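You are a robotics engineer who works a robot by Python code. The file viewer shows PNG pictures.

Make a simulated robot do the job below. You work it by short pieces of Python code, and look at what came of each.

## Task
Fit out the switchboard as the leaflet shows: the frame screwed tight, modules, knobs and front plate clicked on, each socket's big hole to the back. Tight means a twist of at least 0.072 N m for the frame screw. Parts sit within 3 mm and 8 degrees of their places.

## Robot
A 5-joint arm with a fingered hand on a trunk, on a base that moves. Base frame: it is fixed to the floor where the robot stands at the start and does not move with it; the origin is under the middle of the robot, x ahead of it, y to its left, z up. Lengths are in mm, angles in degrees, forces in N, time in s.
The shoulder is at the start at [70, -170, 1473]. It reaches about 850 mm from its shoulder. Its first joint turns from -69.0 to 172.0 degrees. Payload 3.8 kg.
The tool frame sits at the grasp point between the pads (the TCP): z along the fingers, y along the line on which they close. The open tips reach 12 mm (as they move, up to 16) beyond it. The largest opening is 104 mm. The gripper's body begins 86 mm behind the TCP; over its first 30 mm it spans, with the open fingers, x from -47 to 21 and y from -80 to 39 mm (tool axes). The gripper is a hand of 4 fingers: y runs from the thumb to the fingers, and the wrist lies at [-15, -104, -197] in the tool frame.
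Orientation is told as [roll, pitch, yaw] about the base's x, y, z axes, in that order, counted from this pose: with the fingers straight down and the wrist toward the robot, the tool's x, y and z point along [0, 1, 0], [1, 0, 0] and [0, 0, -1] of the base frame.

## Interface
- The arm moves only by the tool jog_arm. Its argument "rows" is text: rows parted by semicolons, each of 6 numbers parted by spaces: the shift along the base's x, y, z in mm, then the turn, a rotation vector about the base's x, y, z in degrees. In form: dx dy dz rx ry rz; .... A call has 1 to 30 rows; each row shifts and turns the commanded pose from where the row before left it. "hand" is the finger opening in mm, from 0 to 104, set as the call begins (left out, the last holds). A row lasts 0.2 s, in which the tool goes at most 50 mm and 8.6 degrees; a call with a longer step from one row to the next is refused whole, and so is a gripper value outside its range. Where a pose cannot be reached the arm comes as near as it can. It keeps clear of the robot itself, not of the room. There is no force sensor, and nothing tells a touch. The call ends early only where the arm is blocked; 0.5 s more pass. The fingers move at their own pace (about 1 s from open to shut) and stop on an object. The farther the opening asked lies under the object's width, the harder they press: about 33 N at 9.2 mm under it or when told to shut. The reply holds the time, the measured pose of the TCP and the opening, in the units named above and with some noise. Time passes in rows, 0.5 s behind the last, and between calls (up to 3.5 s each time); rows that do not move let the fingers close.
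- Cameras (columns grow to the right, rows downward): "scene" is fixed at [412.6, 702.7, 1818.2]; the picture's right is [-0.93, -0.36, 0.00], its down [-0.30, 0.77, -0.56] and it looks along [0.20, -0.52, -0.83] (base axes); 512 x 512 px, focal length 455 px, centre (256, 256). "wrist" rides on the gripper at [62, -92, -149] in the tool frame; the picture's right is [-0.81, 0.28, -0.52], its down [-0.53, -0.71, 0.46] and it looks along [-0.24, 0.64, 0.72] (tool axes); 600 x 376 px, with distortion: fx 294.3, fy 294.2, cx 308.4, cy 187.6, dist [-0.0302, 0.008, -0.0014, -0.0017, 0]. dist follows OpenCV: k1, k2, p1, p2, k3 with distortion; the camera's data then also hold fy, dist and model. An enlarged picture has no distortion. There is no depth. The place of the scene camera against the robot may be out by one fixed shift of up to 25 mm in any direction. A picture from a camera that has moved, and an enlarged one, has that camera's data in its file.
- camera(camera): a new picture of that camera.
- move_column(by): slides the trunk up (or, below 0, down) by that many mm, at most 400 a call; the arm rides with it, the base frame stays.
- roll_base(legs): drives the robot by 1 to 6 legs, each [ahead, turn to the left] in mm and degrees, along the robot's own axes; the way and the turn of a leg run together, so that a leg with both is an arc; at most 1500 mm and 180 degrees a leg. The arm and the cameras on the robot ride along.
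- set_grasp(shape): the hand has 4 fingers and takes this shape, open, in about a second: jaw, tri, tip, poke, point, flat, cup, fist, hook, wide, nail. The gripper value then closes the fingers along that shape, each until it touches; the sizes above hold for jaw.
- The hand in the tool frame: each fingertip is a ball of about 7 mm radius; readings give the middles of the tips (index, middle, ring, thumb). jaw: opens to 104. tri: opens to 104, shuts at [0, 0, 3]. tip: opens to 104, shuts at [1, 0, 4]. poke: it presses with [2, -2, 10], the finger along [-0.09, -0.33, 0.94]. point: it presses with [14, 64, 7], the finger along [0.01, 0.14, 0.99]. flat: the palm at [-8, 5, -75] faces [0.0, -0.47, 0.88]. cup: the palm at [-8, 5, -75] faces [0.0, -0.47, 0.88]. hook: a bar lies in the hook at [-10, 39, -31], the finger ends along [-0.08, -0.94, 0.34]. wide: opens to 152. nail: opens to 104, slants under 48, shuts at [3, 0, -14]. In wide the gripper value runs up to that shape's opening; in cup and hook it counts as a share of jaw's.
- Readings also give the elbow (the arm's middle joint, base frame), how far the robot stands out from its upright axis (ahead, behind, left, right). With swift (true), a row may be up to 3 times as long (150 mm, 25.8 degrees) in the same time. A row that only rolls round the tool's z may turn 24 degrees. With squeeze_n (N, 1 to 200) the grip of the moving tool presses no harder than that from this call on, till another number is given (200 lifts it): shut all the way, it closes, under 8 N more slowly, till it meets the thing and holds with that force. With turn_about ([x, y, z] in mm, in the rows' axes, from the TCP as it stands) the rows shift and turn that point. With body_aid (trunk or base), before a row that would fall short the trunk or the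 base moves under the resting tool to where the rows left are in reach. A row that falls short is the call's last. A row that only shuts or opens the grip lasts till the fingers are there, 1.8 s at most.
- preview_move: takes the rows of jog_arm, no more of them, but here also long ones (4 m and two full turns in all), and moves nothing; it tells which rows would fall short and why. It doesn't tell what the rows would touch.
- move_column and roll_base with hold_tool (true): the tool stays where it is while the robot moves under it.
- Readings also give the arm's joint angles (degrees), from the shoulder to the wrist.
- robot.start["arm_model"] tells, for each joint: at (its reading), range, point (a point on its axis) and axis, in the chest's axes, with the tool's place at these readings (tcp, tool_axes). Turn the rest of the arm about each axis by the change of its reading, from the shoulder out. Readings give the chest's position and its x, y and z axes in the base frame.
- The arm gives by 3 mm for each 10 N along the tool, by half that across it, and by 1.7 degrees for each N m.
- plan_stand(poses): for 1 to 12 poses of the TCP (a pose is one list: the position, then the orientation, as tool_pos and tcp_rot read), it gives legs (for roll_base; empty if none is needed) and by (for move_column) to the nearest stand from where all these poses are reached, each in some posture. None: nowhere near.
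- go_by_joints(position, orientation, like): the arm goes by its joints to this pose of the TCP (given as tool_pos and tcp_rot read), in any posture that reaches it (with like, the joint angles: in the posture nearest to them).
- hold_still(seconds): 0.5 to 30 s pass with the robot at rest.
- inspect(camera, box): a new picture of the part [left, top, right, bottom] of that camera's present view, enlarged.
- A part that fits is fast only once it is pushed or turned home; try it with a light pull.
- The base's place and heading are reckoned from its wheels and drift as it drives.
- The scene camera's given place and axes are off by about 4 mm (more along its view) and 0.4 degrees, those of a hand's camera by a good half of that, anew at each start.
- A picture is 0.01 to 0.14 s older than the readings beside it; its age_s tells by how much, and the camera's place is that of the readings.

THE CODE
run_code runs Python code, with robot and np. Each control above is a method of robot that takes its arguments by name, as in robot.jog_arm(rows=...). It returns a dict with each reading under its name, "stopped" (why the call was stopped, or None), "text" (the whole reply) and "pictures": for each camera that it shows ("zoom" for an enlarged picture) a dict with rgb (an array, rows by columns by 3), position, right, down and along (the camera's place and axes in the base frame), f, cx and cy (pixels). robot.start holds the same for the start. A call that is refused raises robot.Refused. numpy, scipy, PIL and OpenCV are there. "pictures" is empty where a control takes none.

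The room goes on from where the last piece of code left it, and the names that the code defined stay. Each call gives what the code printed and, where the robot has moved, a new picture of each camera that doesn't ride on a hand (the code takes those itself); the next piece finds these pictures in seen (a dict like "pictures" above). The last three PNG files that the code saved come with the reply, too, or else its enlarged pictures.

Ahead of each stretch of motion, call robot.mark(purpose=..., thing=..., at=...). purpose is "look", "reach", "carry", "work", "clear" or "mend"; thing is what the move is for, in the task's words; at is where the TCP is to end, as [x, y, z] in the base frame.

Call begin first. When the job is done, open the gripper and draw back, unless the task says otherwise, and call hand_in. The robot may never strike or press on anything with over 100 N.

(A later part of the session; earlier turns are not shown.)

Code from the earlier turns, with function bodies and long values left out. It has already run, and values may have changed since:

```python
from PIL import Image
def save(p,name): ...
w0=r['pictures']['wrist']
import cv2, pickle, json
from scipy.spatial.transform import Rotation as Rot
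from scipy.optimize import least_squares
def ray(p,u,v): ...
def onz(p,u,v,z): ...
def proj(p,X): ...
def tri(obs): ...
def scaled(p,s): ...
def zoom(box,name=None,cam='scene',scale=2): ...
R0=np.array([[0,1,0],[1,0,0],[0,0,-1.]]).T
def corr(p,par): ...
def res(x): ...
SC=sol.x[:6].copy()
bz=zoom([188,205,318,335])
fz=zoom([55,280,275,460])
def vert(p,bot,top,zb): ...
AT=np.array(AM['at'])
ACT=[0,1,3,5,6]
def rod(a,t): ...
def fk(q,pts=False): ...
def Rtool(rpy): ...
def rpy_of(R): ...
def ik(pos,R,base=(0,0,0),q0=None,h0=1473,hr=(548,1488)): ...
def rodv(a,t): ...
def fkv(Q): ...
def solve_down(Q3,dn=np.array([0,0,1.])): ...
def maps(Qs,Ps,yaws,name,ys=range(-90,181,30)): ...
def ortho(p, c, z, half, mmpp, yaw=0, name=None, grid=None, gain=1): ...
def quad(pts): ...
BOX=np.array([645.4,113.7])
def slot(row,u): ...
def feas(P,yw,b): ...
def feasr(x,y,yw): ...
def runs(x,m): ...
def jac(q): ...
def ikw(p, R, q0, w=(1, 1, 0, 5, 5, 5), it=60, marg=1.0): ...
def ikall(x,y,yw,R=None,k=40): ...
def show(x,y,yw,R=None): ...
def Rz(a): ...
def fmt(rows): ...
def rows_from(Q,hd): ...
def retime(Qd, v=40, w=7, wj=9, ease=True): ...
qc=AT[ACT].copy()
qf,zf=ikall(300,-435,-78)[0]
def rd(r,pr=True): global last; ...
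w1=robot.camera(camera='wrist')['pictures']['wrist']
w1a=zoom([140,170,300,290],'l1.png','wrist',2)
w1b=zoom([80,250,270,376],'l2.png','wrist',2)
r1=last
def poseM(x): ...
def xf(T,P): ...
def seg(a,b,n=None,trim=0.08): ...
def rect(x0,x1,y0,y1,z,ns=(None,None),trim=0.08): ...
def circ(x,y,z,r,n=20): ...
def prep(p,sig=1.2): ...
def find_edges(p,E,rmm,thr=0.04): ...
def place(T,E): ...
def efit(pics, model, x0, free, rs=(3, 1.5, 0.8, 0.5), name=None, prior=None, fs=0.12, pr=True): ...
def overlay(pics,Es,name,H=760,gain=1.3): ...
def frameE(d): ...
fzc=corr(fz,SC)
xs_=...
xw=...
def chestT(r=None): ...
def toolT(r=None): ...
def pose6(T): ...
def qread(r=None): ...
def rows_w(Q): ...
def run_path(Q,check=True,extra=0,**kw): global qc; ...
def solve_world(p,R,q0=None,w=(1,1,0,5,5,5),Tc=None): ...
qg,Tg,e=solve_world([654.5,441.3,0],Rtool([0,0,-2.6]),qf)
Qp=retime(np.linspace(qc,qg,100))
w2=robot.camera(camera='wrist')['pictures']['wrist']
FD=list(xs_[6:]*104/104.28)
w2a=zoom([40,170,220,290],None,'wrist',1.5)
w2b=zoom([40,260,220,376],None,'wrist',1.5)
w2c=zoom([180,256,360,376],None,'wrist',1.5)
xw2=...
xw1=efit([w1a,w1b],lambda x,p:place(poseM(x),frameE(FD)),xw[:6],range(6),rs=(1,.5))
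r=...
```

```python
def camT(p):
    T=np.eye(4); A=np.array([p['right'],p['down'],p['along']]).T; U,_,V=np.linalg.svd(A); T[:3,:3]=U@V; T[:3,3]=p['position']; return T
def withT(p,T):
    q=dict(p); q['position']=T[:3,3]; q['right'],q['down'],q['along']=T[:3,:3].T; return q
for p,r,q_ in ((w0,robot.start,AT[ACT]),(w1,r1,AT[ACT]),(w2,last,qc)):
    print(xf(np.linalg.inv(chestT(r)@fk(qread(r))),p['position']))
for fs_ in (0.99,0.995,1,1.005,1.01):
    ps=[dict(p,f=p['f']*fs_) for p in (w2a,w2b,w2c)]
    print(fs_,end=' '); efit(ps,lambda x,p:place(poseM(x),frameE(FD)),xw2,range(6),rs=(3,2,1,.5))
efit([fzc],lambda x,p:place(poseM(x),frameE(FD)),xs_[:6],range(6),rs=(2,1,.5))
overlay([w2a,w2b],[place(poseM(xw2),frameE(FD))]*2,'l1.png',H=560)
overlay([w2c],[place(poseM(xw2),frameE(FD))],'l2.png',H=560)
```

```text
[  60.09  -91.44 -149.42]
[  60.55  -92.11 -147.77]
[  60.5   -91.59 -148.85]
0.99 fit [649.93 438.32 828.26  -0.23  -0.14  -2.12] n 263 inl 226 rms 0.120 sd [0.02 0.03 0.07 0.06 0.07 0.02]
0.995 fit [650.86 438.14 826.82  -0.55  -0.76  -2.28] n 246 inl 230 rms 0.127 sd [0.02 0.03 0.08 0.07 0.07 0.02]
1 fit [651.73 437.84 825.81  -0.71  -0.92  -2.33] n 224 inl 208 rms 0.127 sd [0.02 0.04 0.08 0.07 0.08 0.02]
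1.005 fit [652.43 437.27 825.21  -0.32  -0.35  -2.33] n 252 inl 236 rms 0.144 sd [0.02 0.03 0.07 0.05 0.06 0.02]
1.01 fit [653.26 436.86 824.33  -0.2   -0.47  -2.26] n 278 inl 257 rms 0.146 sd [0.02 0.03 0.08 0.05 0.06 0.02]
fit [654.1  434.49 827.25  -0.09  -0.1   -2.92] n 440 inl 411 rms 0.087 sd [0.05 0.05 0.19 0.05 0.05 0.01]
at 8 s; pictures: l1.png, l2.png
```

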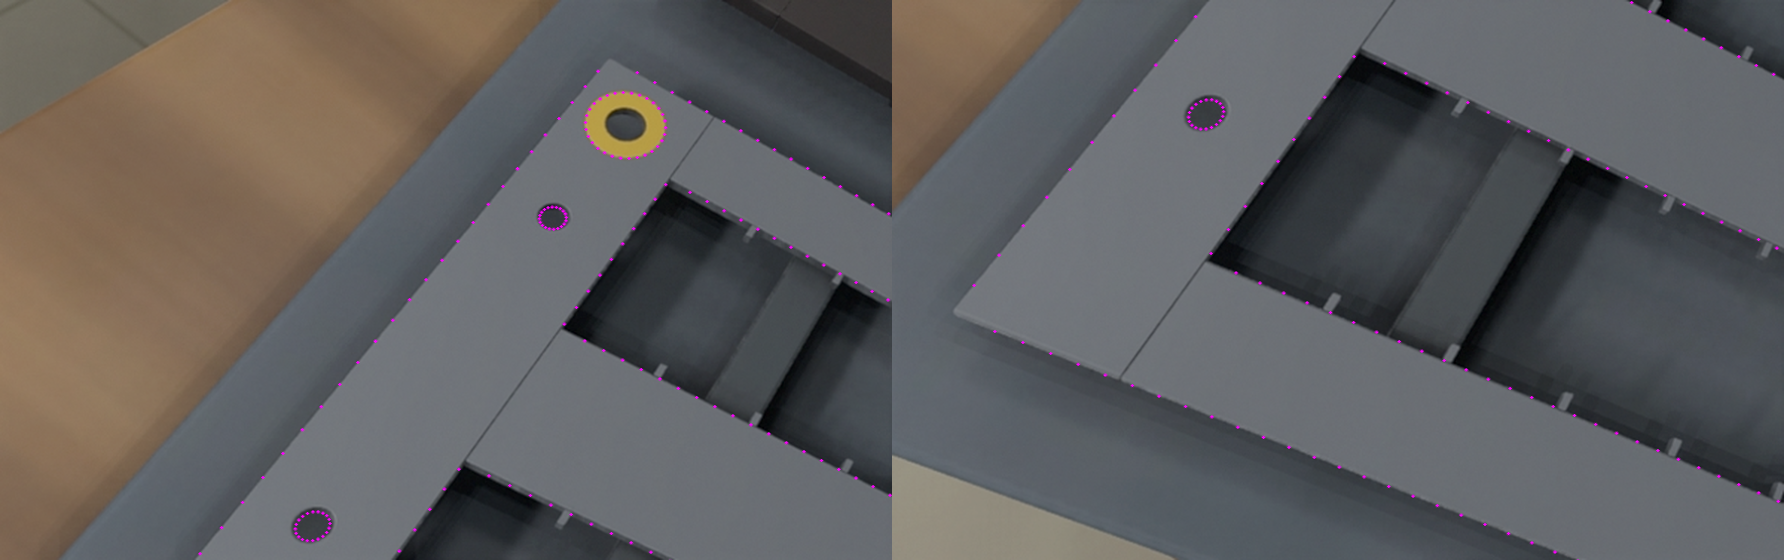

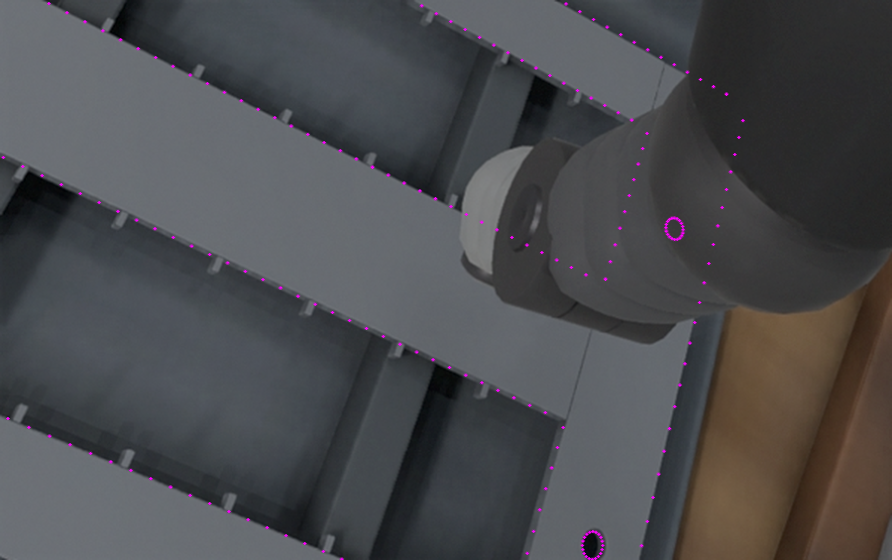

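```python
def sil(E,cam,t,inner=False,drop=False):
    # E: ccw outline at the top face; facing sides are replaced by their bottom edge
    nrm=np.c_[E[:,4],-E[:,3],0*E[:,0]]*(-1 if inner else 1); fc=((cam-E[:,:3])*nrm).sum(1)>0
    E=E.copy(); E[fc,2]-=t
    if drop: E[fc,2]=1e5
    return E
def frameS(x,p,d,th=3.0):
    T=poseM(x); cam=xf(np.linalg.inv(T),p['position'])
    W,L,a,b_,l,hx,hy,rx,ry,hr,rr=d
    E=[sil(rect(-W,W,-L,L,0,(30,50),.03),cam,th),sil(rect(a,b_,-l,l,0,(10,40),.03),cam,th,True),sil(rect(-b_,-a,-l,l,0,(10,40),.03),cam,th,True)]
    E+=[circ(i*hx,j*hy,0,hr,24) for i in(1,-1) for j in(1,-1)]+[circ(rx,ry,0,rr,30),circ(rx,ry,0,4.2,20)]
    return place(T,np.vstack(E))
FD0=[76,116,15.6,56.4,89.2,36,104,63.2,104,3.2,8.4]
for ps,x0 in (([fzc],[654.1,434.5,827.25,0,0,-2.92]),([w1a,w1b],xw1),([w2a,w2b,w2c],np.r_[xw2[:3],0,0,xw2[5]])):
    x=efit(ps,lambda x,p:frameS(x,p,x[6:17],x[17]),np.r_[x0,FD0,3],[0,1,2,3,4,5],rs=(3,2,1,.7))
    x=efit(ps,lambda x,p:frameS(x,p,x[6:17],x[17]),x,[0,1,2,3,4,5,6,7,8,9,10,13,14,15,16,17],rs=(1,.7,.5),prior=lambda y:(y[6:17]-FD0)*.3)
overlay([w2a,w2b],[frameS(x,w2a,x[6:17],x[17])]*2,'l1.png',H=560)
```

```text
fit [654.49 434.1  826.44  -0.15  -0.17  -2.9   76.   116.    15.6   56.4   89.2   36.   104.    63.2  104.     3.2    8.4    3.  ] n 389 inl 284 rms 0.108 sd [0.06 0.06 0.25 0.06 0.06 0.02]
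fit [654.2  434.41 827.09  -0.16  -0.05  -2.94  76.13 116.03  15.67  56.35  89.12  36.   104.    63.17 103.91   2.64   8.41   0.45] n 476 inl 449 rms 0.089 sd [0.11 0.11 0.44 0.08 0.08 0.02 0.06 0.04 0.03 0.05 0.04 0.07 0.05 0.02 0.03 0.18]
fit [654.32 440.68 825.97  -0.2   -0.18  -2.23  76.   116.    15.6   56.4   89.2   36.   104.    63.2  104.     3.2    8.4    3.  ] n 315 inl 300 rms 0.084 sd [0.01 0.07 0.08 0.07 0.05 0.02]
fit [654.31 440.46 826.4   -0.22  -0.08  -2.22  75.98 116.02  15.49  56.42  89.09  36.   104.    63.11 104.12   3.05   8.46   3.57] n 360 inl 357 rms 0.057 sd [0.07 0.14 0.3  0.08 0.05 0.02 0.07 0.04 0.03 0.06 0.07 0.06 0.05 0.02 0.03 0.13]
fit [651.74 437.71 826.36  -0.29  -0.    -2.28  76.   116.    15.6   56.4   89.2   36.   104.    63.2  104.     3.2    8.4    3.  ] n 394 inl 391 rms 0.093 sd [0.02 0.02 0.06 0.04 0.05 0.01]
fit [651.73 437.74 826.63  -0.26   0.08  -2.27  75.95 115.9   15.5   56.47  89.15  36.   104.    63.12 103.98   3.09   8.43   3.52] n 435 inl 428 rms 0.062 sd [0.03 0.02 0.08 0.04 0.05 0.01 0.03 0.03 0.02 0.03 0.04 0.05 0.04 0.01 0.02 0.1 ]
at 8 s; pictures: l1.png
```

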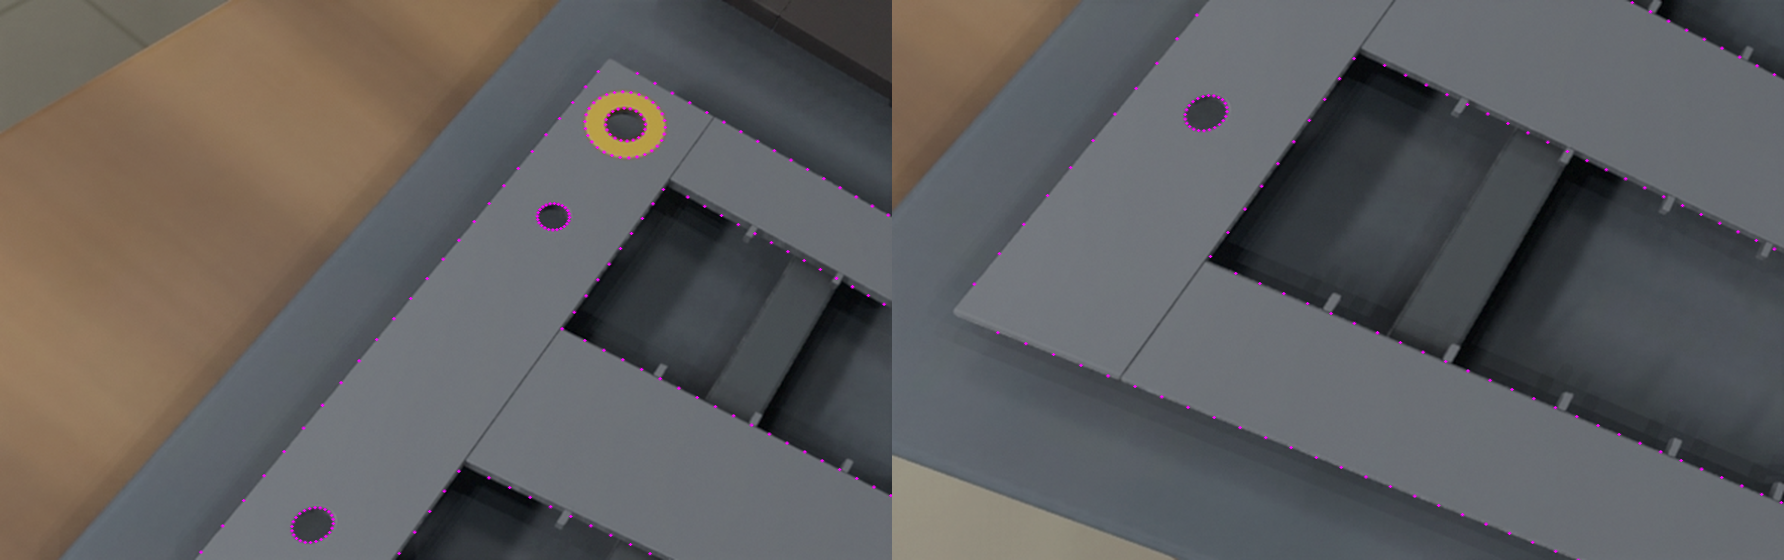

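```python
FD=[76,116,15.5,56.5,89.1,36,104,63.1,104,3.08,8.44]; FTH=3.5
def sphere(p,c,r=7,n=40):
    d=c-p['position']; d=d/np.linalg.norm(d); a=np.cross(d,[0,0,1.]); a/=np.linalg.norm(a); b_=np.cross(d,a); t=np.linspace(0,2*np.pi,n,endpoint=False)[:,None]
    return np.c_[c+r*(np.cos(t)*a+np.sin(t)*b_),-np.sin(t)*a+np.cos(t)*b_]
NOM=np.eye(4); A=np.array([[-0.8102,0.2749,-0.5177],[-0.5326,-0.7139,0.4546],[-0.2446,0.6440,0.7248]]).T; U,_,V=np.linalg.svd(A); NOM[:3,:3]=U@V; NOM[:3,3]=[61.5,-91.9,-149.2]
wf=zoom([260,160,370,330],None,'wrist',2)
pt=withT(wf,NOM)
overlay([pt],[np.vstack([sphere(pt,np.array(t)) for t in last['fingertips']])],'l1.png',H=1000)
print(wf['rgb'].shape)
```

```text
(754, 1200, 3)
at 8 s; pictures: l1.png
```

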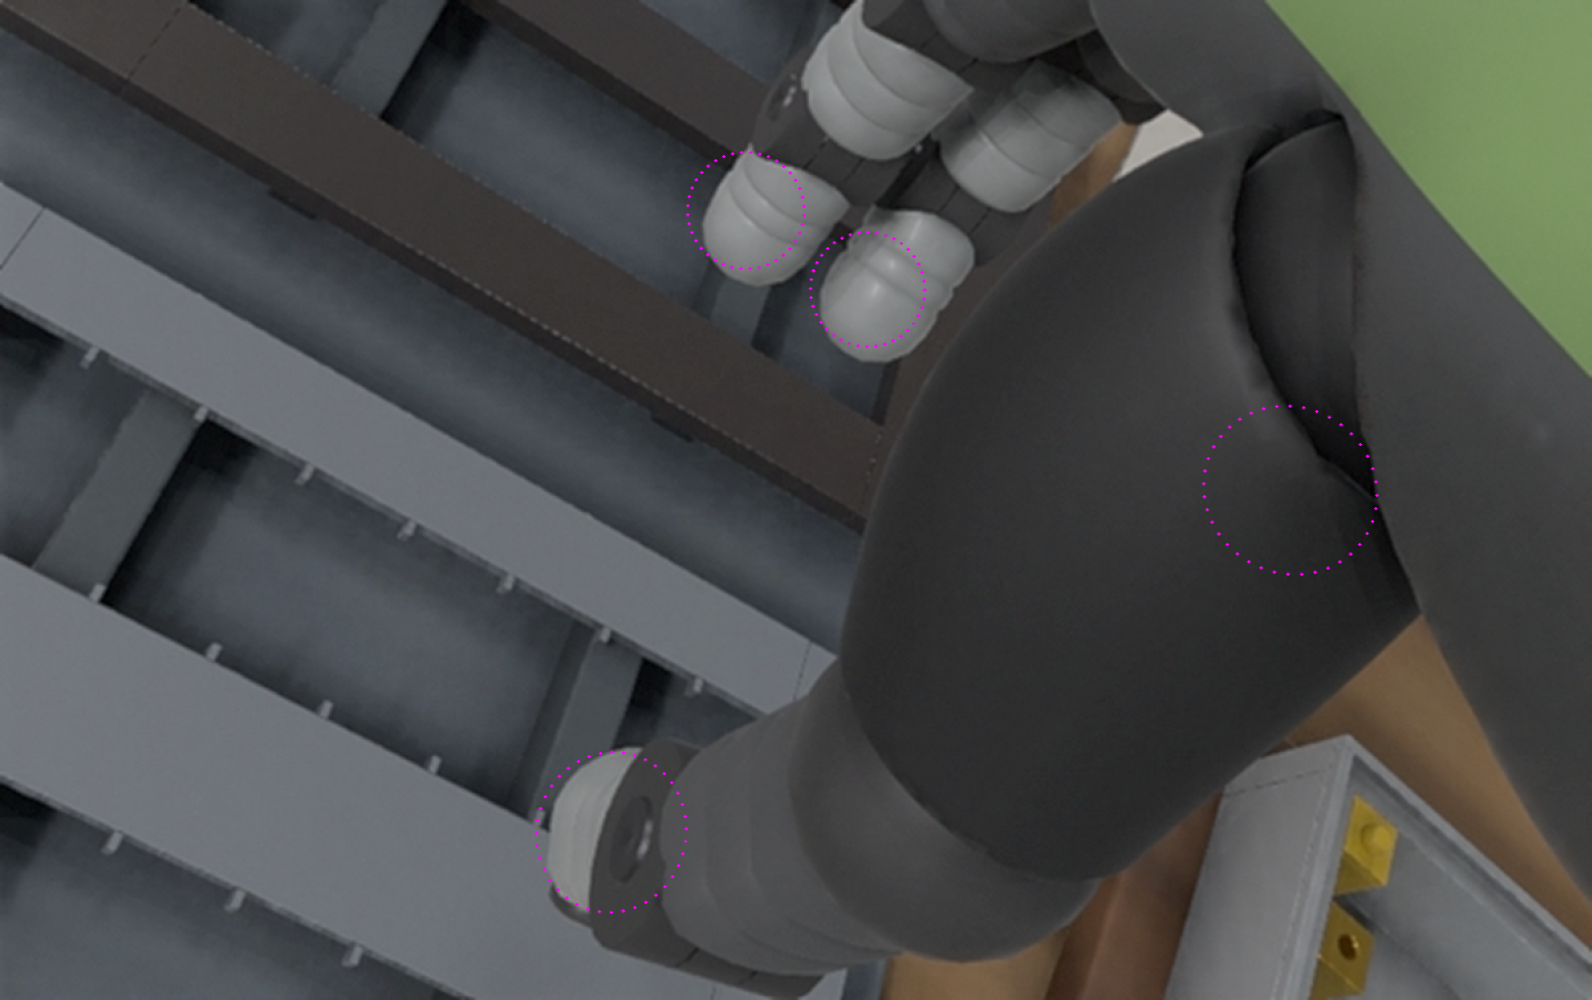

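```python
r2=last
r=rd(robot.move_column(by=-128)); print(r['chest axes'],r['trunk travel left (down, up)'])
w3=robot.camera(camera='wrist')['pictures']['wrist']; save(scaled(w3,2),'l1.png'); r3=last
print(w3['position']-w2['position'], np.array(w3['along'])-w2['along'])
```

```text
t 10.1 tcp [654.6, 440.0, 856.5] [0.0, 0.0, -2.7] gap 56.9 q [-23.6  40.7 114.6 -88.7  95.5] base [162.4, 258.6, 74.9] chest [159.4, 255.5, 1346.3]  
[[0.2571, 0.9664, 0.0001], [-0.9664, 0.2571, 0.0], [0.0, -0.0001, 1.0]] [-797.0, 143.0]
[  -0.3   -0.8 -127.9] [-0.  0. -0.]
at 10 s; pictures: scene, l1.png
```

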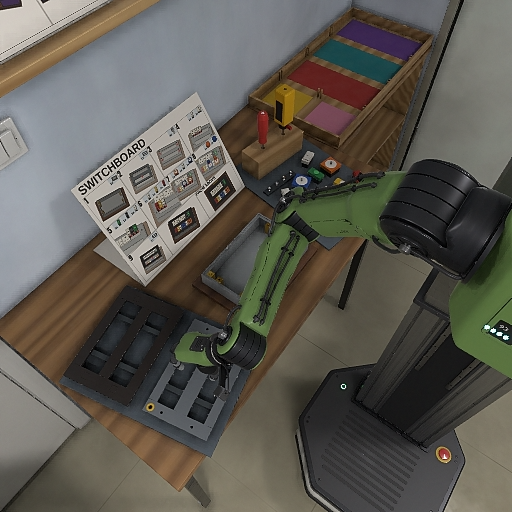

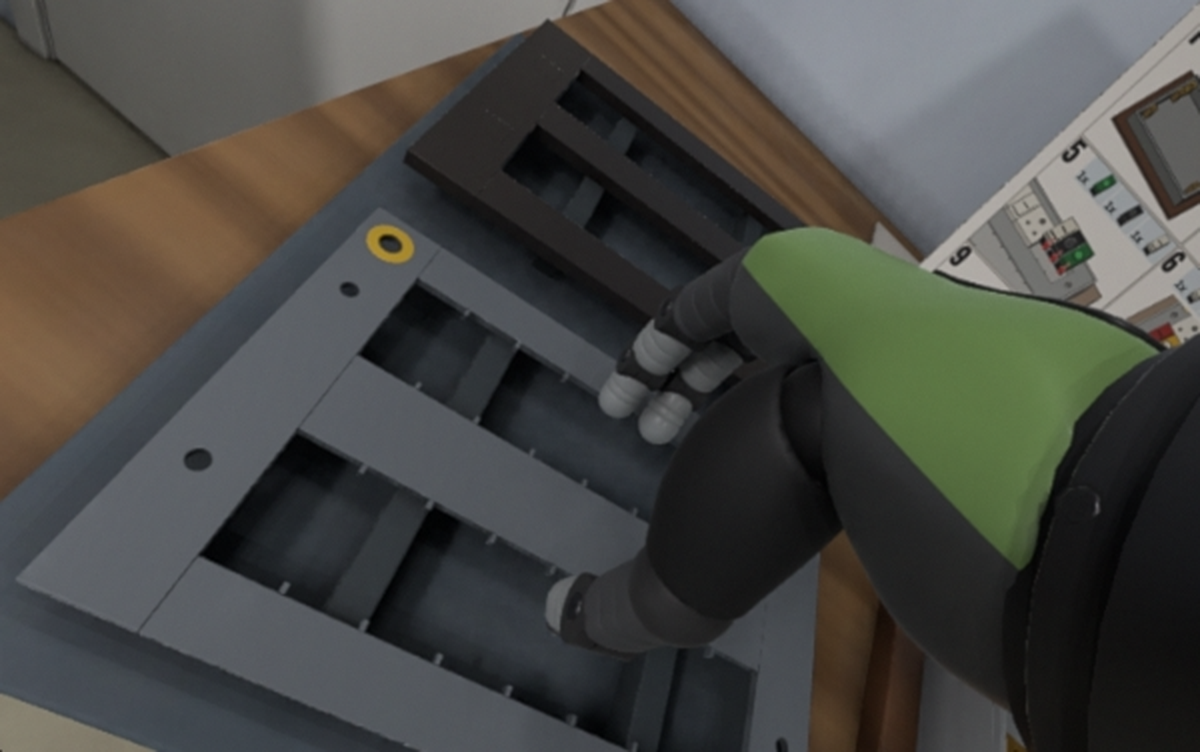

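```python
w3s=[zoom(b,None,'wrist',1.5) for b in ([120,90,320,215],[0,190,210,322],[140,200,340,325],[120,276,280,376],[290,276,450,376])]
x3=efit(w3s,lambda x,p:frameS(x,p,FD,FTH),[651.7,437.7,826.6,-.26,0,-2.27],range(6),rs=(2,1,.5,.4))
x2=efit([w2a,w2b,w2c],lambda x,p:frameS(x,p,FD,FTH),[651.7,437.7,826.6,-.26,0,-2.27],range(6),rs=(1,.5,.4))
x1=efit([w1a,w1b],lambda x,p:frameS(x,p,FD,FTH),[654.31,440.46,826.4,-.22,-.08,-2.22],range(6),rs=(1,.5,.4))
print((np.array(w3['along'])-w2['along']).tolist(), (np.array(w3['right'])-w2['right']).tolist())
# fingertips
wf=zoom([285,175,365,235],None,'wrist',1.5); pt=withT(wf,NOM); ft=np.array(last['fingertips'])
def tipsE(x,p):
    out=[]
    for t in ft[:2]:
        S=sphere(p,t+x[0]*p['right']+x[1]*p['down'],x[2],60); uv=proj(p,S[:,:3]); c=uv.mean(0); a=np.degrees(np.arctan2(uv[:,1]-c[1],uv[:,0]-c[0]))
        out.append((S,a))
    if not hasattr(tipsE,'m'): tipsE.m=[(a>50)|(a<-170) for S,a in out]
    return np.vstack([S[m] for (S,a),m in zip(out,tipsE.m)])
xt=efit([pt],tipsE,[1.3,1.6,7],range(3),rs=(1.5,1,.5),name='l1.png')
```

```text
fit [651.83 438.38 825.77  -0.19   0.09  -2.33] n 331 inl 331 rms 0.071 sd [0.02 0.02 0.03 0.03 0.04 0.01]
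fit [651.77 437.72 826.53  -0.25   0.1   -2.27] n 402 inl 396 rms 0.062 sd [0.01 0.02 0.05 0.03 0.04 0.01]
fit [654.36 440.52 826.15  -0.13  -0.11  -2.21] n 327 inl 325 rms 0.067 sd [0.02 0.06 0.08 0.06 0.05 0.02]
[-0.00039999999999995595, 0.0014000000000000123, -0.0009000000000000119] [0.0012999999999999956, -0.0004999999999999449, -0.0012000000000000899]
fit [1.53 1.71 7.29] n 32 inl 30 rms 0.115 sd [0.1  0.17 0.15]
at 10 s; pictures: l1.png
```

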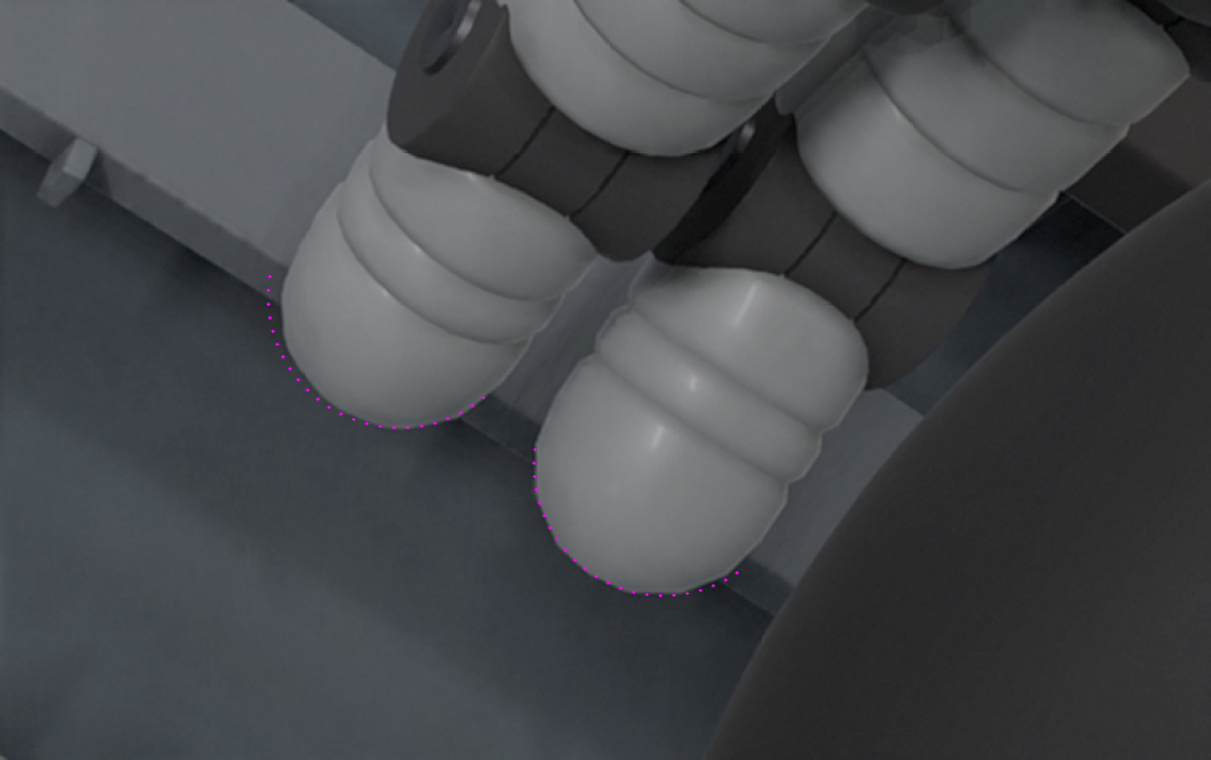

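```python
Cc=np.eye(4); Cc[:3,:3]=Rot.from_rotvec(np.radians([-0.1,0.22,0])).as_matrix(); Cc[:3,3]=[2.3,-0.8,-1.8]
CAM=Cc@NOM
def toolFromPic(p): return camT(p)@np.linalg.inv(NOM)
def wfix(p): return withT(p,toolFromPic(p)@CAM)
def wz(box,name=None,scale=1.5): return wfix(zoom(box,name,'wrist',scale))
def p6(T): return np.r_[T[:3,3],Rot.from_matrix(T[:3,:3]).as_euler('xyz',degrees=True)]
for ps,x0 in (([w1a,w1b],x1),([w2a,w2b,w2c],x2),(w3s,x3)):
    p=ps[0]; Tn=camT(wfix(p))@np.linalg.inv(camT(p))@poseM(x0); print(p6(Tn), pose6(toolFromPic(p)))
Fw=Tn; Tt=toolFromPic(w3); print('cmd',pose6(chestT()@fk(qc)))
# relative move: desired tool pose in the world, relative to the tool pose seen by the camera
def virt_chest(Tt): 
    return Tt@np.linalg.inv(fk(qc))
def line_path(Tc,way,w=(1,1,1,1.5,1.5,1.5),n=12,pt=None):
    # way: list of world poses; position exact, orientation as near as the 5 joints allow
    Ti=np.linalg.inv(Tc); Q=[qc.copy()]; A=Tc@fk(qc)
    for B_ in way:
        rv=Rot.from_matrix(B_[:3,:3]@A[:3,:3].T).as_rotvec()
        for t in np.linspace(0,1,n+1)[1:]:
            p=A[:3,3]*(1-t)+B_[:3,3]*t; R=Rot.from_rotvec(rv*t).as_matrix()@A[:3,:3]
            q,T,e=ikw(xf(Ti,p),Ti[:3,:3]@R,Q[-1],w); Q.append(q)
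        A=B_
    return np.array(Q),e
def mkT(p,R): T=np.eye(4); T[:3,:3]=R; T[:3,3]=p; return T
Tc=virt_chest(Tt); goal=mkT(Fw[:3,3]+[0,0,0.8],Rtool([0,0,p6(Fw)[5]])); print(pose6(goal))
qg,Tg,e=solve_world(goal[:3,3],goal[:3,:3],Tc=Tc); print(qg,pose6(Tg),e)
```

```text
[651.35 440.81 827.95   0.02   0.08  -2.21] [ 667.55  459.87 1005.76    0.11   -0.18   75.14]
[651.38 440.64 828.31  -0.03  -0.01  -2.27] [654.82 440.89 983.26  -0.02   0.04  -2.76]
[651.2  440.82 827.56   0.02  -0.01  -2.34] [654.45 440.35 855.2    0.04   0.1   -2.71]
cmd [654.3  440.95 856.96  -0.15   0.    -2.58]
[651.2  440.82 828.36   0.     0.    -2.34]
[-23.7   40.96 115.85 -89.77  95.11] [651.25 440.71 860.1    0.     0.    -2.34] [  0.     0.   -31.74  -0.     0.    -0.  ]
at 10 s; pictures: none, as the robot has not moved
```

```python
run_path([qc,qg])
r=rd(robot.move_column(by=-31.8))
w4=robot.camera(camera='wrist')['pictures']['wrist']; save(scaled(w4,2),'l1.png')
def tz(box,name=None,scale=1.5): return withT(zoom(box,name,'wrist',scale),CAM)
def mkx(T): return p6(T)
def frame_in_tool(X0,rs=(2,1,.5,.4),name=None):
    ps=[tz(b) for b in ([120,60,320,185],[0,160,210,292],[140,170,340,295],[120,276,280,376],[290,276,450,376])]
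    x=efit(ps,lambda x,p:frameS(np.r_[p6(X0@poseM(x))],p,FD,FTH),np.zeros(6),range(6),rs=rs,pr=True)
    X=X0@poseM(x)
    if name: overlay(ps[:3:2],[frameS(p6(X),p,FD,FTH) for p in ps[:3:2]],name,H=520)
    return X
FLIP=np.eye(4); FLIP[:3,:3]=R0   # tool axes expressed in a yaw-0 world
Xf=frame_in_tool(np.linalg.inv(toolFromPic(w4))@Fw); print(p6(FLIP@Xf), pose6(toolFromPic(w4)))
```

```text
t 10.6 tcp [650.5, 440.0, 860.5] [0.0, 0.1, -2.1] gap 56.9 q [-23.9  40.8 115.8 -89.3  95.3] base [162.4, 258.6, 74.9] chest [159.4, 255.5, 1346.3]  
   cmd [651.09 441.32 861.86  -0.2   -0.09  -2.2 ] dq [-0.2  -0.16 -0.05  0.47  0.19]
t 11.6 tcp [651.6, 441.3, 828.9] [-0.1, 0.0, -2.2] gap 56.9 q [-24.   41.  116.  -89.5  95.4] base [162.4, 258.6, 74.9] chest [159.9, 255.1, 1314.6]  
fit [-0.19  0.02  1.13 -0.07 -0.04  0.02] n 304 inl 304 rms 0.067 sd [0.02 0.02 0.03 0.03 0.04 0.01]
[ 0.1   0.13 -0.27 -0.04 -0.08 -0.13] [650.91 440.73 828.96  -0.01   0.03  -2.18]
at 12 s; pictures: scene, l1.png
```

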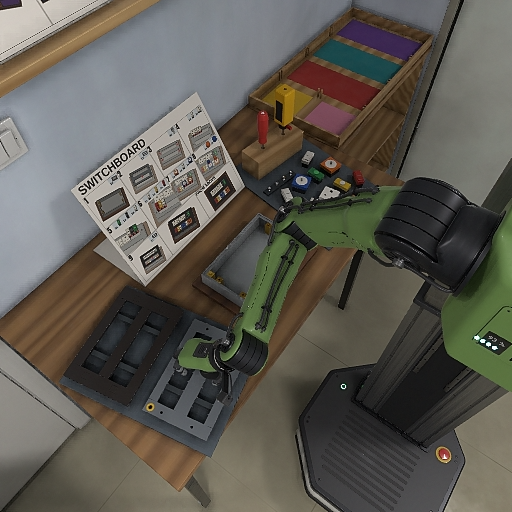

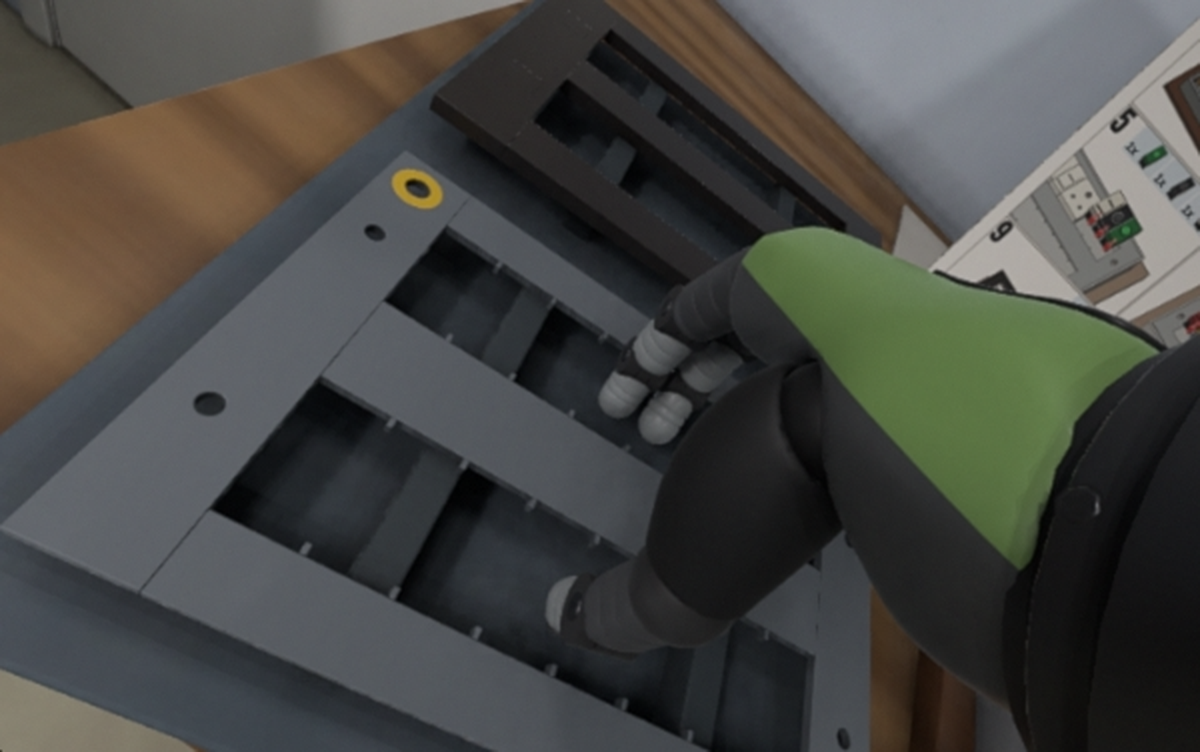

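```python
r=rd(robot.jog_arm(rows='0 0 0 0 0 0',hand=0,squeeze_n=20)); print(r['fingertips'])
w5=robot.camera(camera='wrist')['pictures']['wrist']; save(scaled(w5,2),'l1.png')
Xf=frame_in_tool(Xf,rs=(4,2,1,.5,.4)); print(p6(FLIP@Xf), pose6(toolFromPic(w5)))
```

```text
t 13.5 tcp [651.5, 440.2, 828.3] [-0.1, 0.0, -2.2] gap 27.1 q [-24.   41.  115.9 -89.4  95.4] base [162.4, 258.6, 74.9] chest [160.2, 255.1, 1314.6]  
[[8.5, 19.4, 4.7], [-8.0, 20.7, 3.2], [-25.1, -7.0, -60.1], [-0.2, -23.1, 3.2]]
fit [-0.21  0.04  0.62  0.01 -0.04  0.27] n 308 inl 306 rms 0.069 sd [0.02 0.02 0.03 0.03 0.04 0.01]
[-0.11  0.17  0.35 -0.03 -0.12  0.14] [651.93 440.05 827.59   0.06   0.03  -2.1 ]
at 13 s; pictures: scene, l1.png
```

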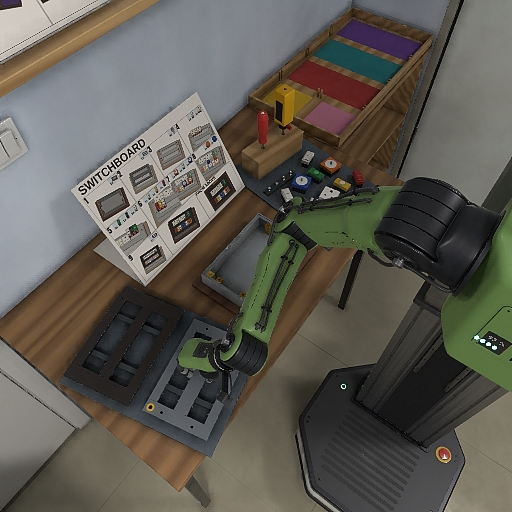

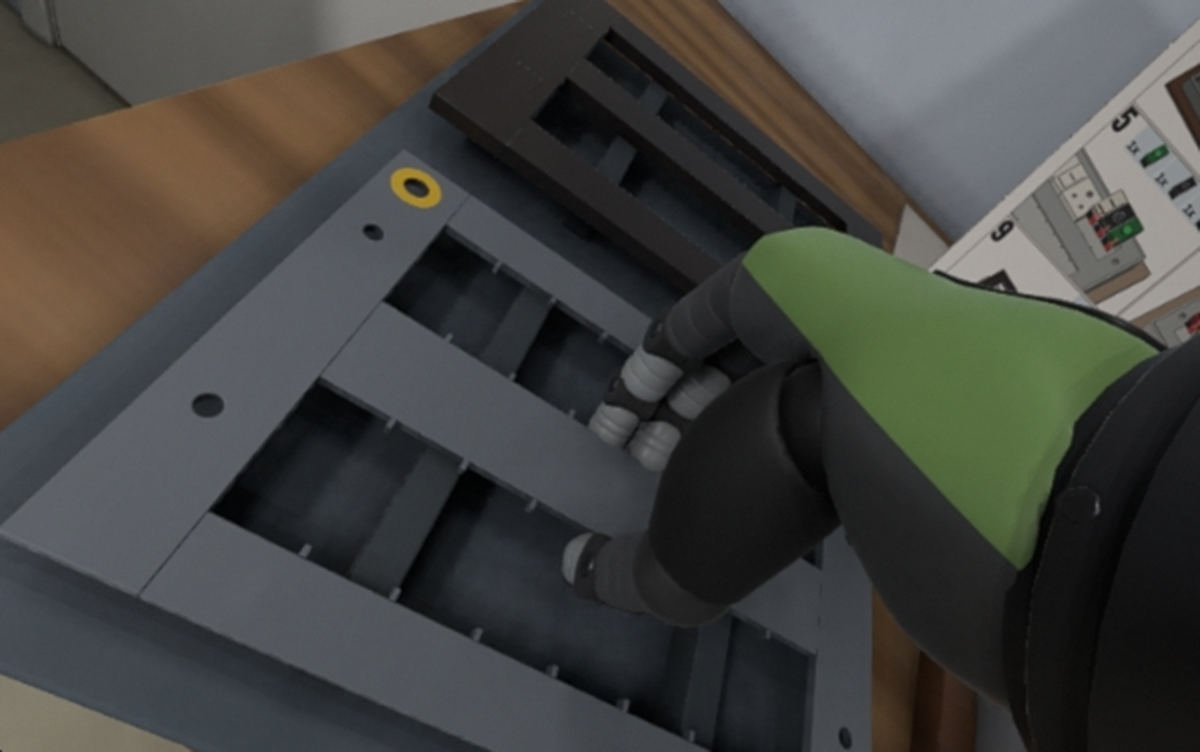

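```python
robot.mark(purpose='carry',thing='frame',at=[645,118,850])
r=rd(robot.move_column(by=128)); print(r['fingertips'])
w6=robot.camera(camera='wrist')['pictures']['wrist']; save(scaled(w6,2),'l1.png')
Xf=frame_in_tool(Xf,rs=(4,2,1,.5,.4)); print(p6(FLIP@Xf), pose6(toolFromPic(w6)))
for x in (260,300,340,380): show(x,-504,-90)
```

```text
t 15.4 tcp [651.5, 441.3, 956.4] [-0.1, -0.1, -2.2] gap 26.7 q [-23.9  41.1 116.3 -89.9  95.5] base [162.4, 258.6, 74.9] chest [160.8, 255.3, 1439.6]  
[[8.5, 19.4, 4.7], [-8.0, 20.7, 3.2], [-25.6, -4.8, -65.1], [-0.2, -23.1, 3.2]]
fit [-0.05  0.05 -0.1   0.61  0.19  0.08] n 247 inl 247 rms 0.085 sd [0.02 0.03 0.03 0.03 0.04 0.02]
[-0.16  0.22  0.24  0.58  0.07  0.22] [651.62 441.59 955.03   0.11  -0.22  -2.14]
(260, -504, -90) [-24.  39.  91. -73. 105.] z -579 dz/d(x,y,rx,ry,yaw) [  0.2   0.9 -13.2  -1.3   0.7] elbow [  -8. -385.  328.]
(300, -504, -90) [-17.  38.  89. -76. 100.] z -567 dz/d(x,y,rx,ry,yaw) [  0.4   0.9 -13.4  -0.1  -0.1] elbow [  21. -379.  304.]
(340, -504, -90) [-10.  37.  88. -80.  96.] z -547 dz/d(x,y,rx,ry,yaw) [  0.6   1.  -13.8   1.1  -0.8] elbow [  52. -375.  277.]
(380, -504, -90) [ -3.  37.  87. -85.  92.] z -518 dz/d(x,y,rx,ry,yaw) [  0.9   1.  -14.7   2.5  -1.7] elbow [  85. -374.  246.]
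at 15 s; pictures: scene, l1.png
```

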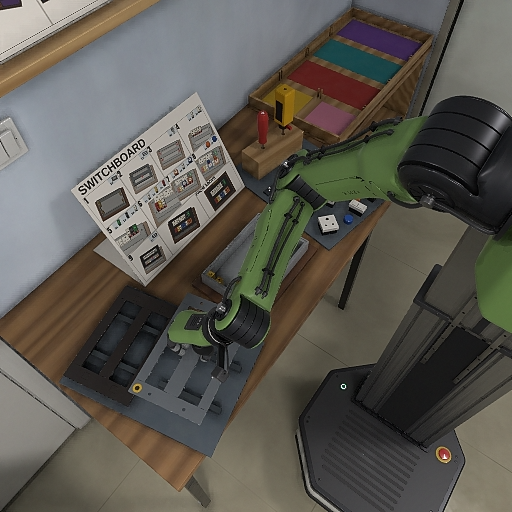

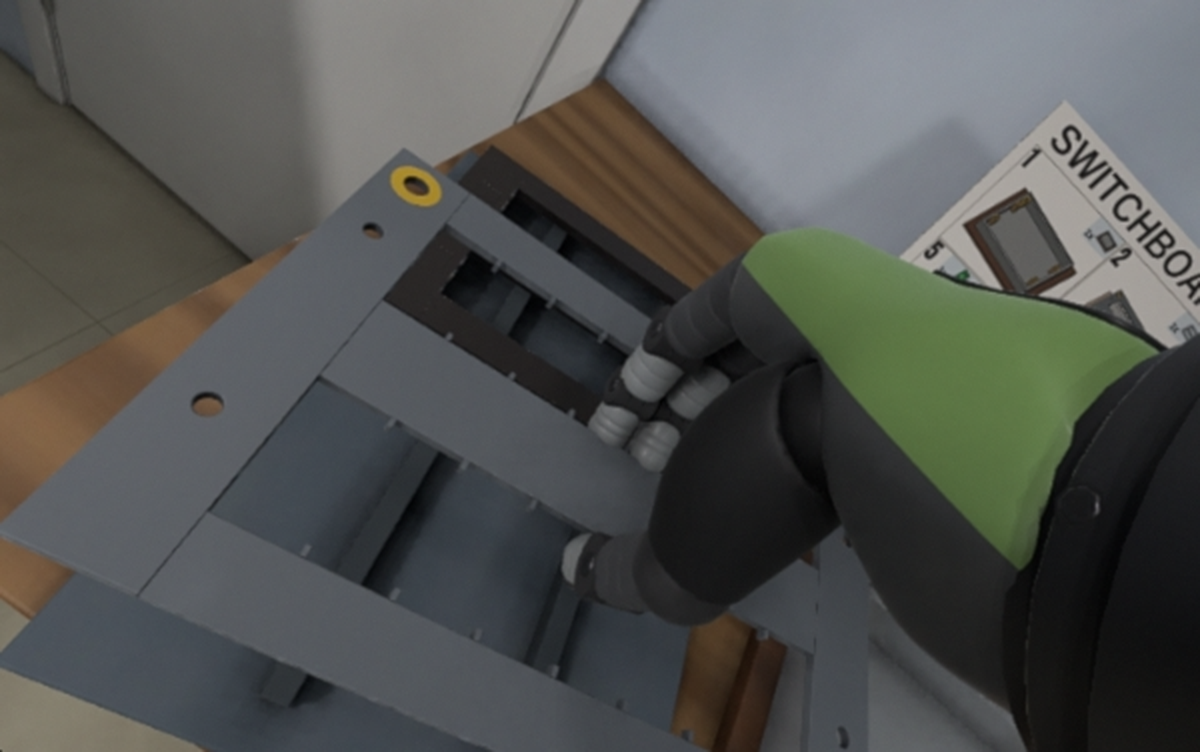

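```python
bzc=corr(bz,SC)
im,bk=ortho(bzc,BOX,850,(95,135),0.2,-15,'l1.png',gain=1.4)
def boxE(x,p,d):
    W,L,Wi,Li,dz,hr=d
    E=[rect(-W,W,-L,L,0,(30,50),.03),rect(-Wi,Wi,-Li,Li,0,(30,50),.03)]+[circ(i*36,j*104,-dz,hr,24) for i in(1,-1) for j in(1,-1)]
    return place(poseM(x),np.vstack(E))
xb=efit([bzc],lambda x,p:boxE(x,p,x[6:]),[645,114,850,0,0,-15,80,120,77,117,3.5,2.5],[0,1,2,5,6,7,8,9,10,11],rs=(2,1.2,.8,.5),prior=lambda y:np.array([(y[7]-120)*3]))
overlay([bzc],[boxE(xb,bzc,xb[6:])],'l2.png',H=1024)
```

```text
fit [644.38 116.08 853.02   0.     0.   -14.91  79.98 120.    76.92 116.93   3.43   2.56] n 401 inl 399 rms 0.075 sd [0.05 0.13 0.22 0.01 0.02 0.03 0.02 0.04 0.05 0.02]
at 15 s; pictures: l1.png, l2.png
```

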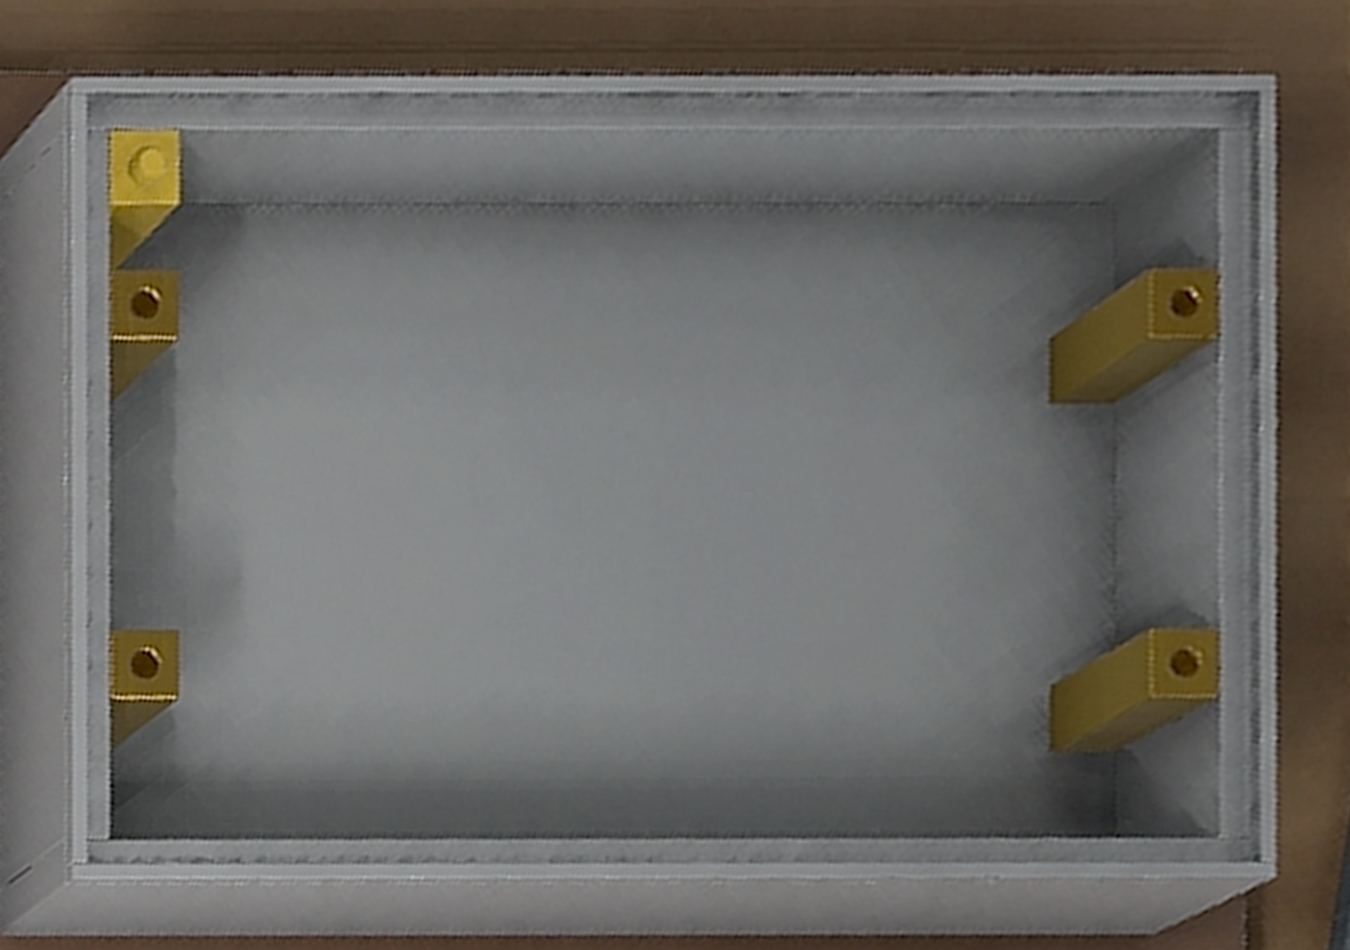

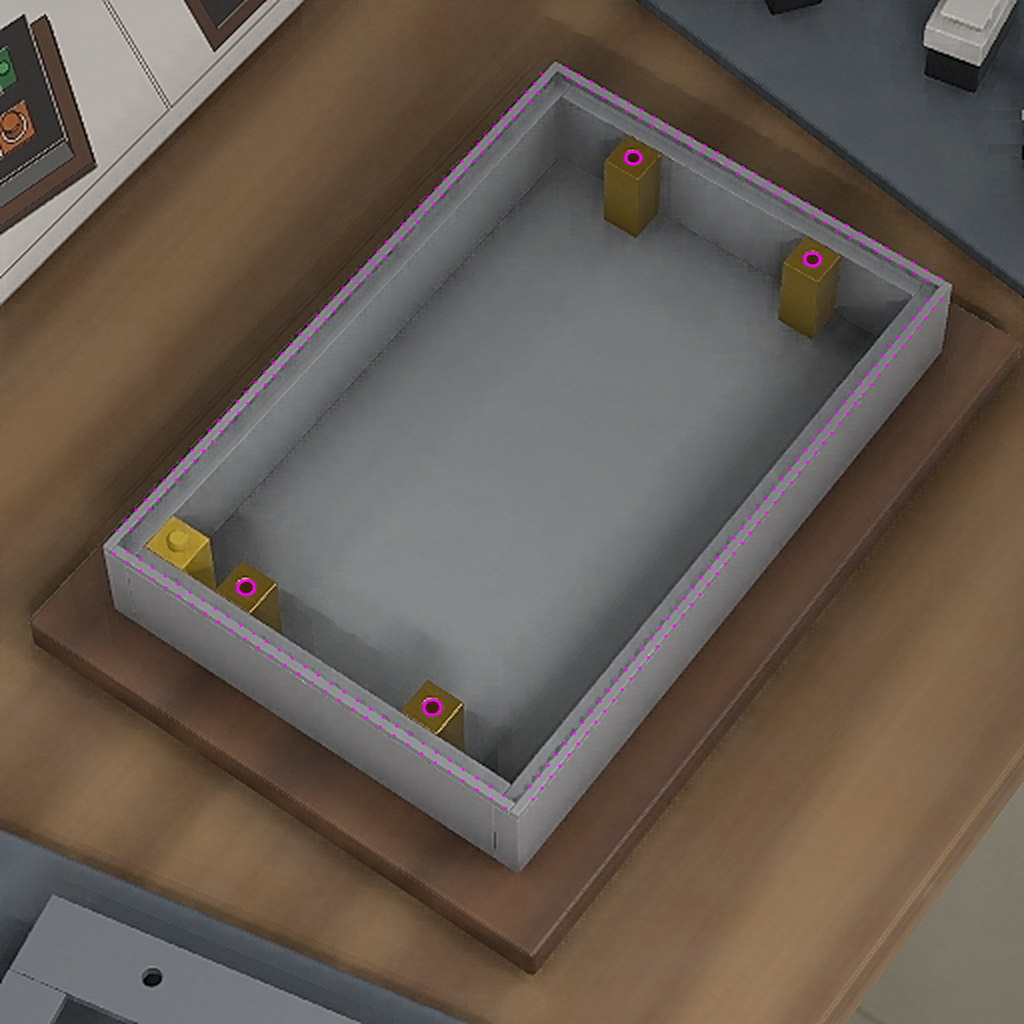

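```python
def baseT(r=None):
    r=r or last; x,y,h=r['robot x, y, heading']; T=np.eye(4); A=np.array(r['chest axes']); h=np.degrees(np.arctan2(A[0,1],A[0,0])); T[:3,:3]=Rz(h); T[:3,3]=[x,y,COLZ(r)]; return T
def COLZ(r=None): return 1488-(r or last)['trunk travel left (down, up)'][1]
r=rd(robot.roll_base(legs=[[-345,0]])); print(r['chest axes'])
Bw=poseM([644.9,122.3,853.8,0,0,-14.3])
goal=Bw@np.linalg.inv(Xf); print(pose6(goal))
Tc=baseT(); Tc[:2,3]+=[-2.0,-2.8]
qg,Tg,e=solve_world(goal[:3,3],goal[:3,:3],Tc=Tc); print(qg,pose6(Tg),e)
Qp=retime(np.linspace(qc,qg,50),v=15,w=2.5)
print(len(Qp),[pose6(Tc@fk(q)) for q in Qp[::2]])
r=run_path(Qp); print(r['chest axes'])
w7=robot.camera(camera='wrist')['pictures']['wrist']; save(scaled(w7,2),'l1.png')
Xf=frame_in_tool(Xf,rs=(2,1,.5,.4)); print(p6(FLIP@Xf), pose6(toolFromPic(w7)))
```

```text
t 17.8 tcp [560.3, 104.0, 956.3] [-0.1, -0.2, -2.5] gap 26.7 q [-24.1  41.2 116.5 -90.   95.5] base [69.3, -81.8, 74.9] chest [69.1, -78.5, 1439.1]  
[[0.2616, 0.9652, -0.0013], [-0.9652, 0.2616, 0.0004], [0.0007, 0.0012, 1.0]]
[645.   122.04 853.56  -0.58  -0.07 -14.52]
[ -8.1   37.33  88.06 -81.67  94.05] [645.   122.04 900.7   -0.58  -0.07 -14.52] [  0.    -0.   -47.14   0.     0.     0.  ]
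10 [array([559.84,  98.88, 955.53,  -0.2 ,  -0.09,  -2.47]), array([576.42, 103.92, 945.55,  -0.26,  -0.37,  -4.56]), array([598.52, 110.17, 932.02,  -0.32,  -0.56,  -7.49]), array([620.44, 115.92, 917.98,  -0.41,  -0.51, -10.61]), array([641.86, 121.27, 903.05,  -0.55,  -0.15, -13.99])]
t 20.1 tcp [645.9, 126.2, 902.1] [-0.6, -0.1, -14.6] gap 26.9 q [ -8.4  37.4  88.6 -82.   94.3] base [69.3, -81.8, 74.9] chest [69.0, -80.1, 1440.0]  
   cmd [646.62 126.35 900.55  -0.58  -0.05 -14.54] dq [-0.3   0.07  0.54 -0.33  0.25]
[[0.262, 0.9651, 0.0], [-0.9651, 0.262, 0.0003], [0.0003, -0.0001, 1.0]]
fit [ 0.06  0.44 -0.01  0.45  0.49 -0.04] n 263 inl 262 rms 0.061 sd [0.02 0.03 0.03 0.03 0.04 0.02]
[-0.1   0.66  0.23  1.02  0.55  0.19] [646.12 125.84 900.41  -0.47  -0.19 -14.58]
at 20 s; pictures: scene, l1.png
```

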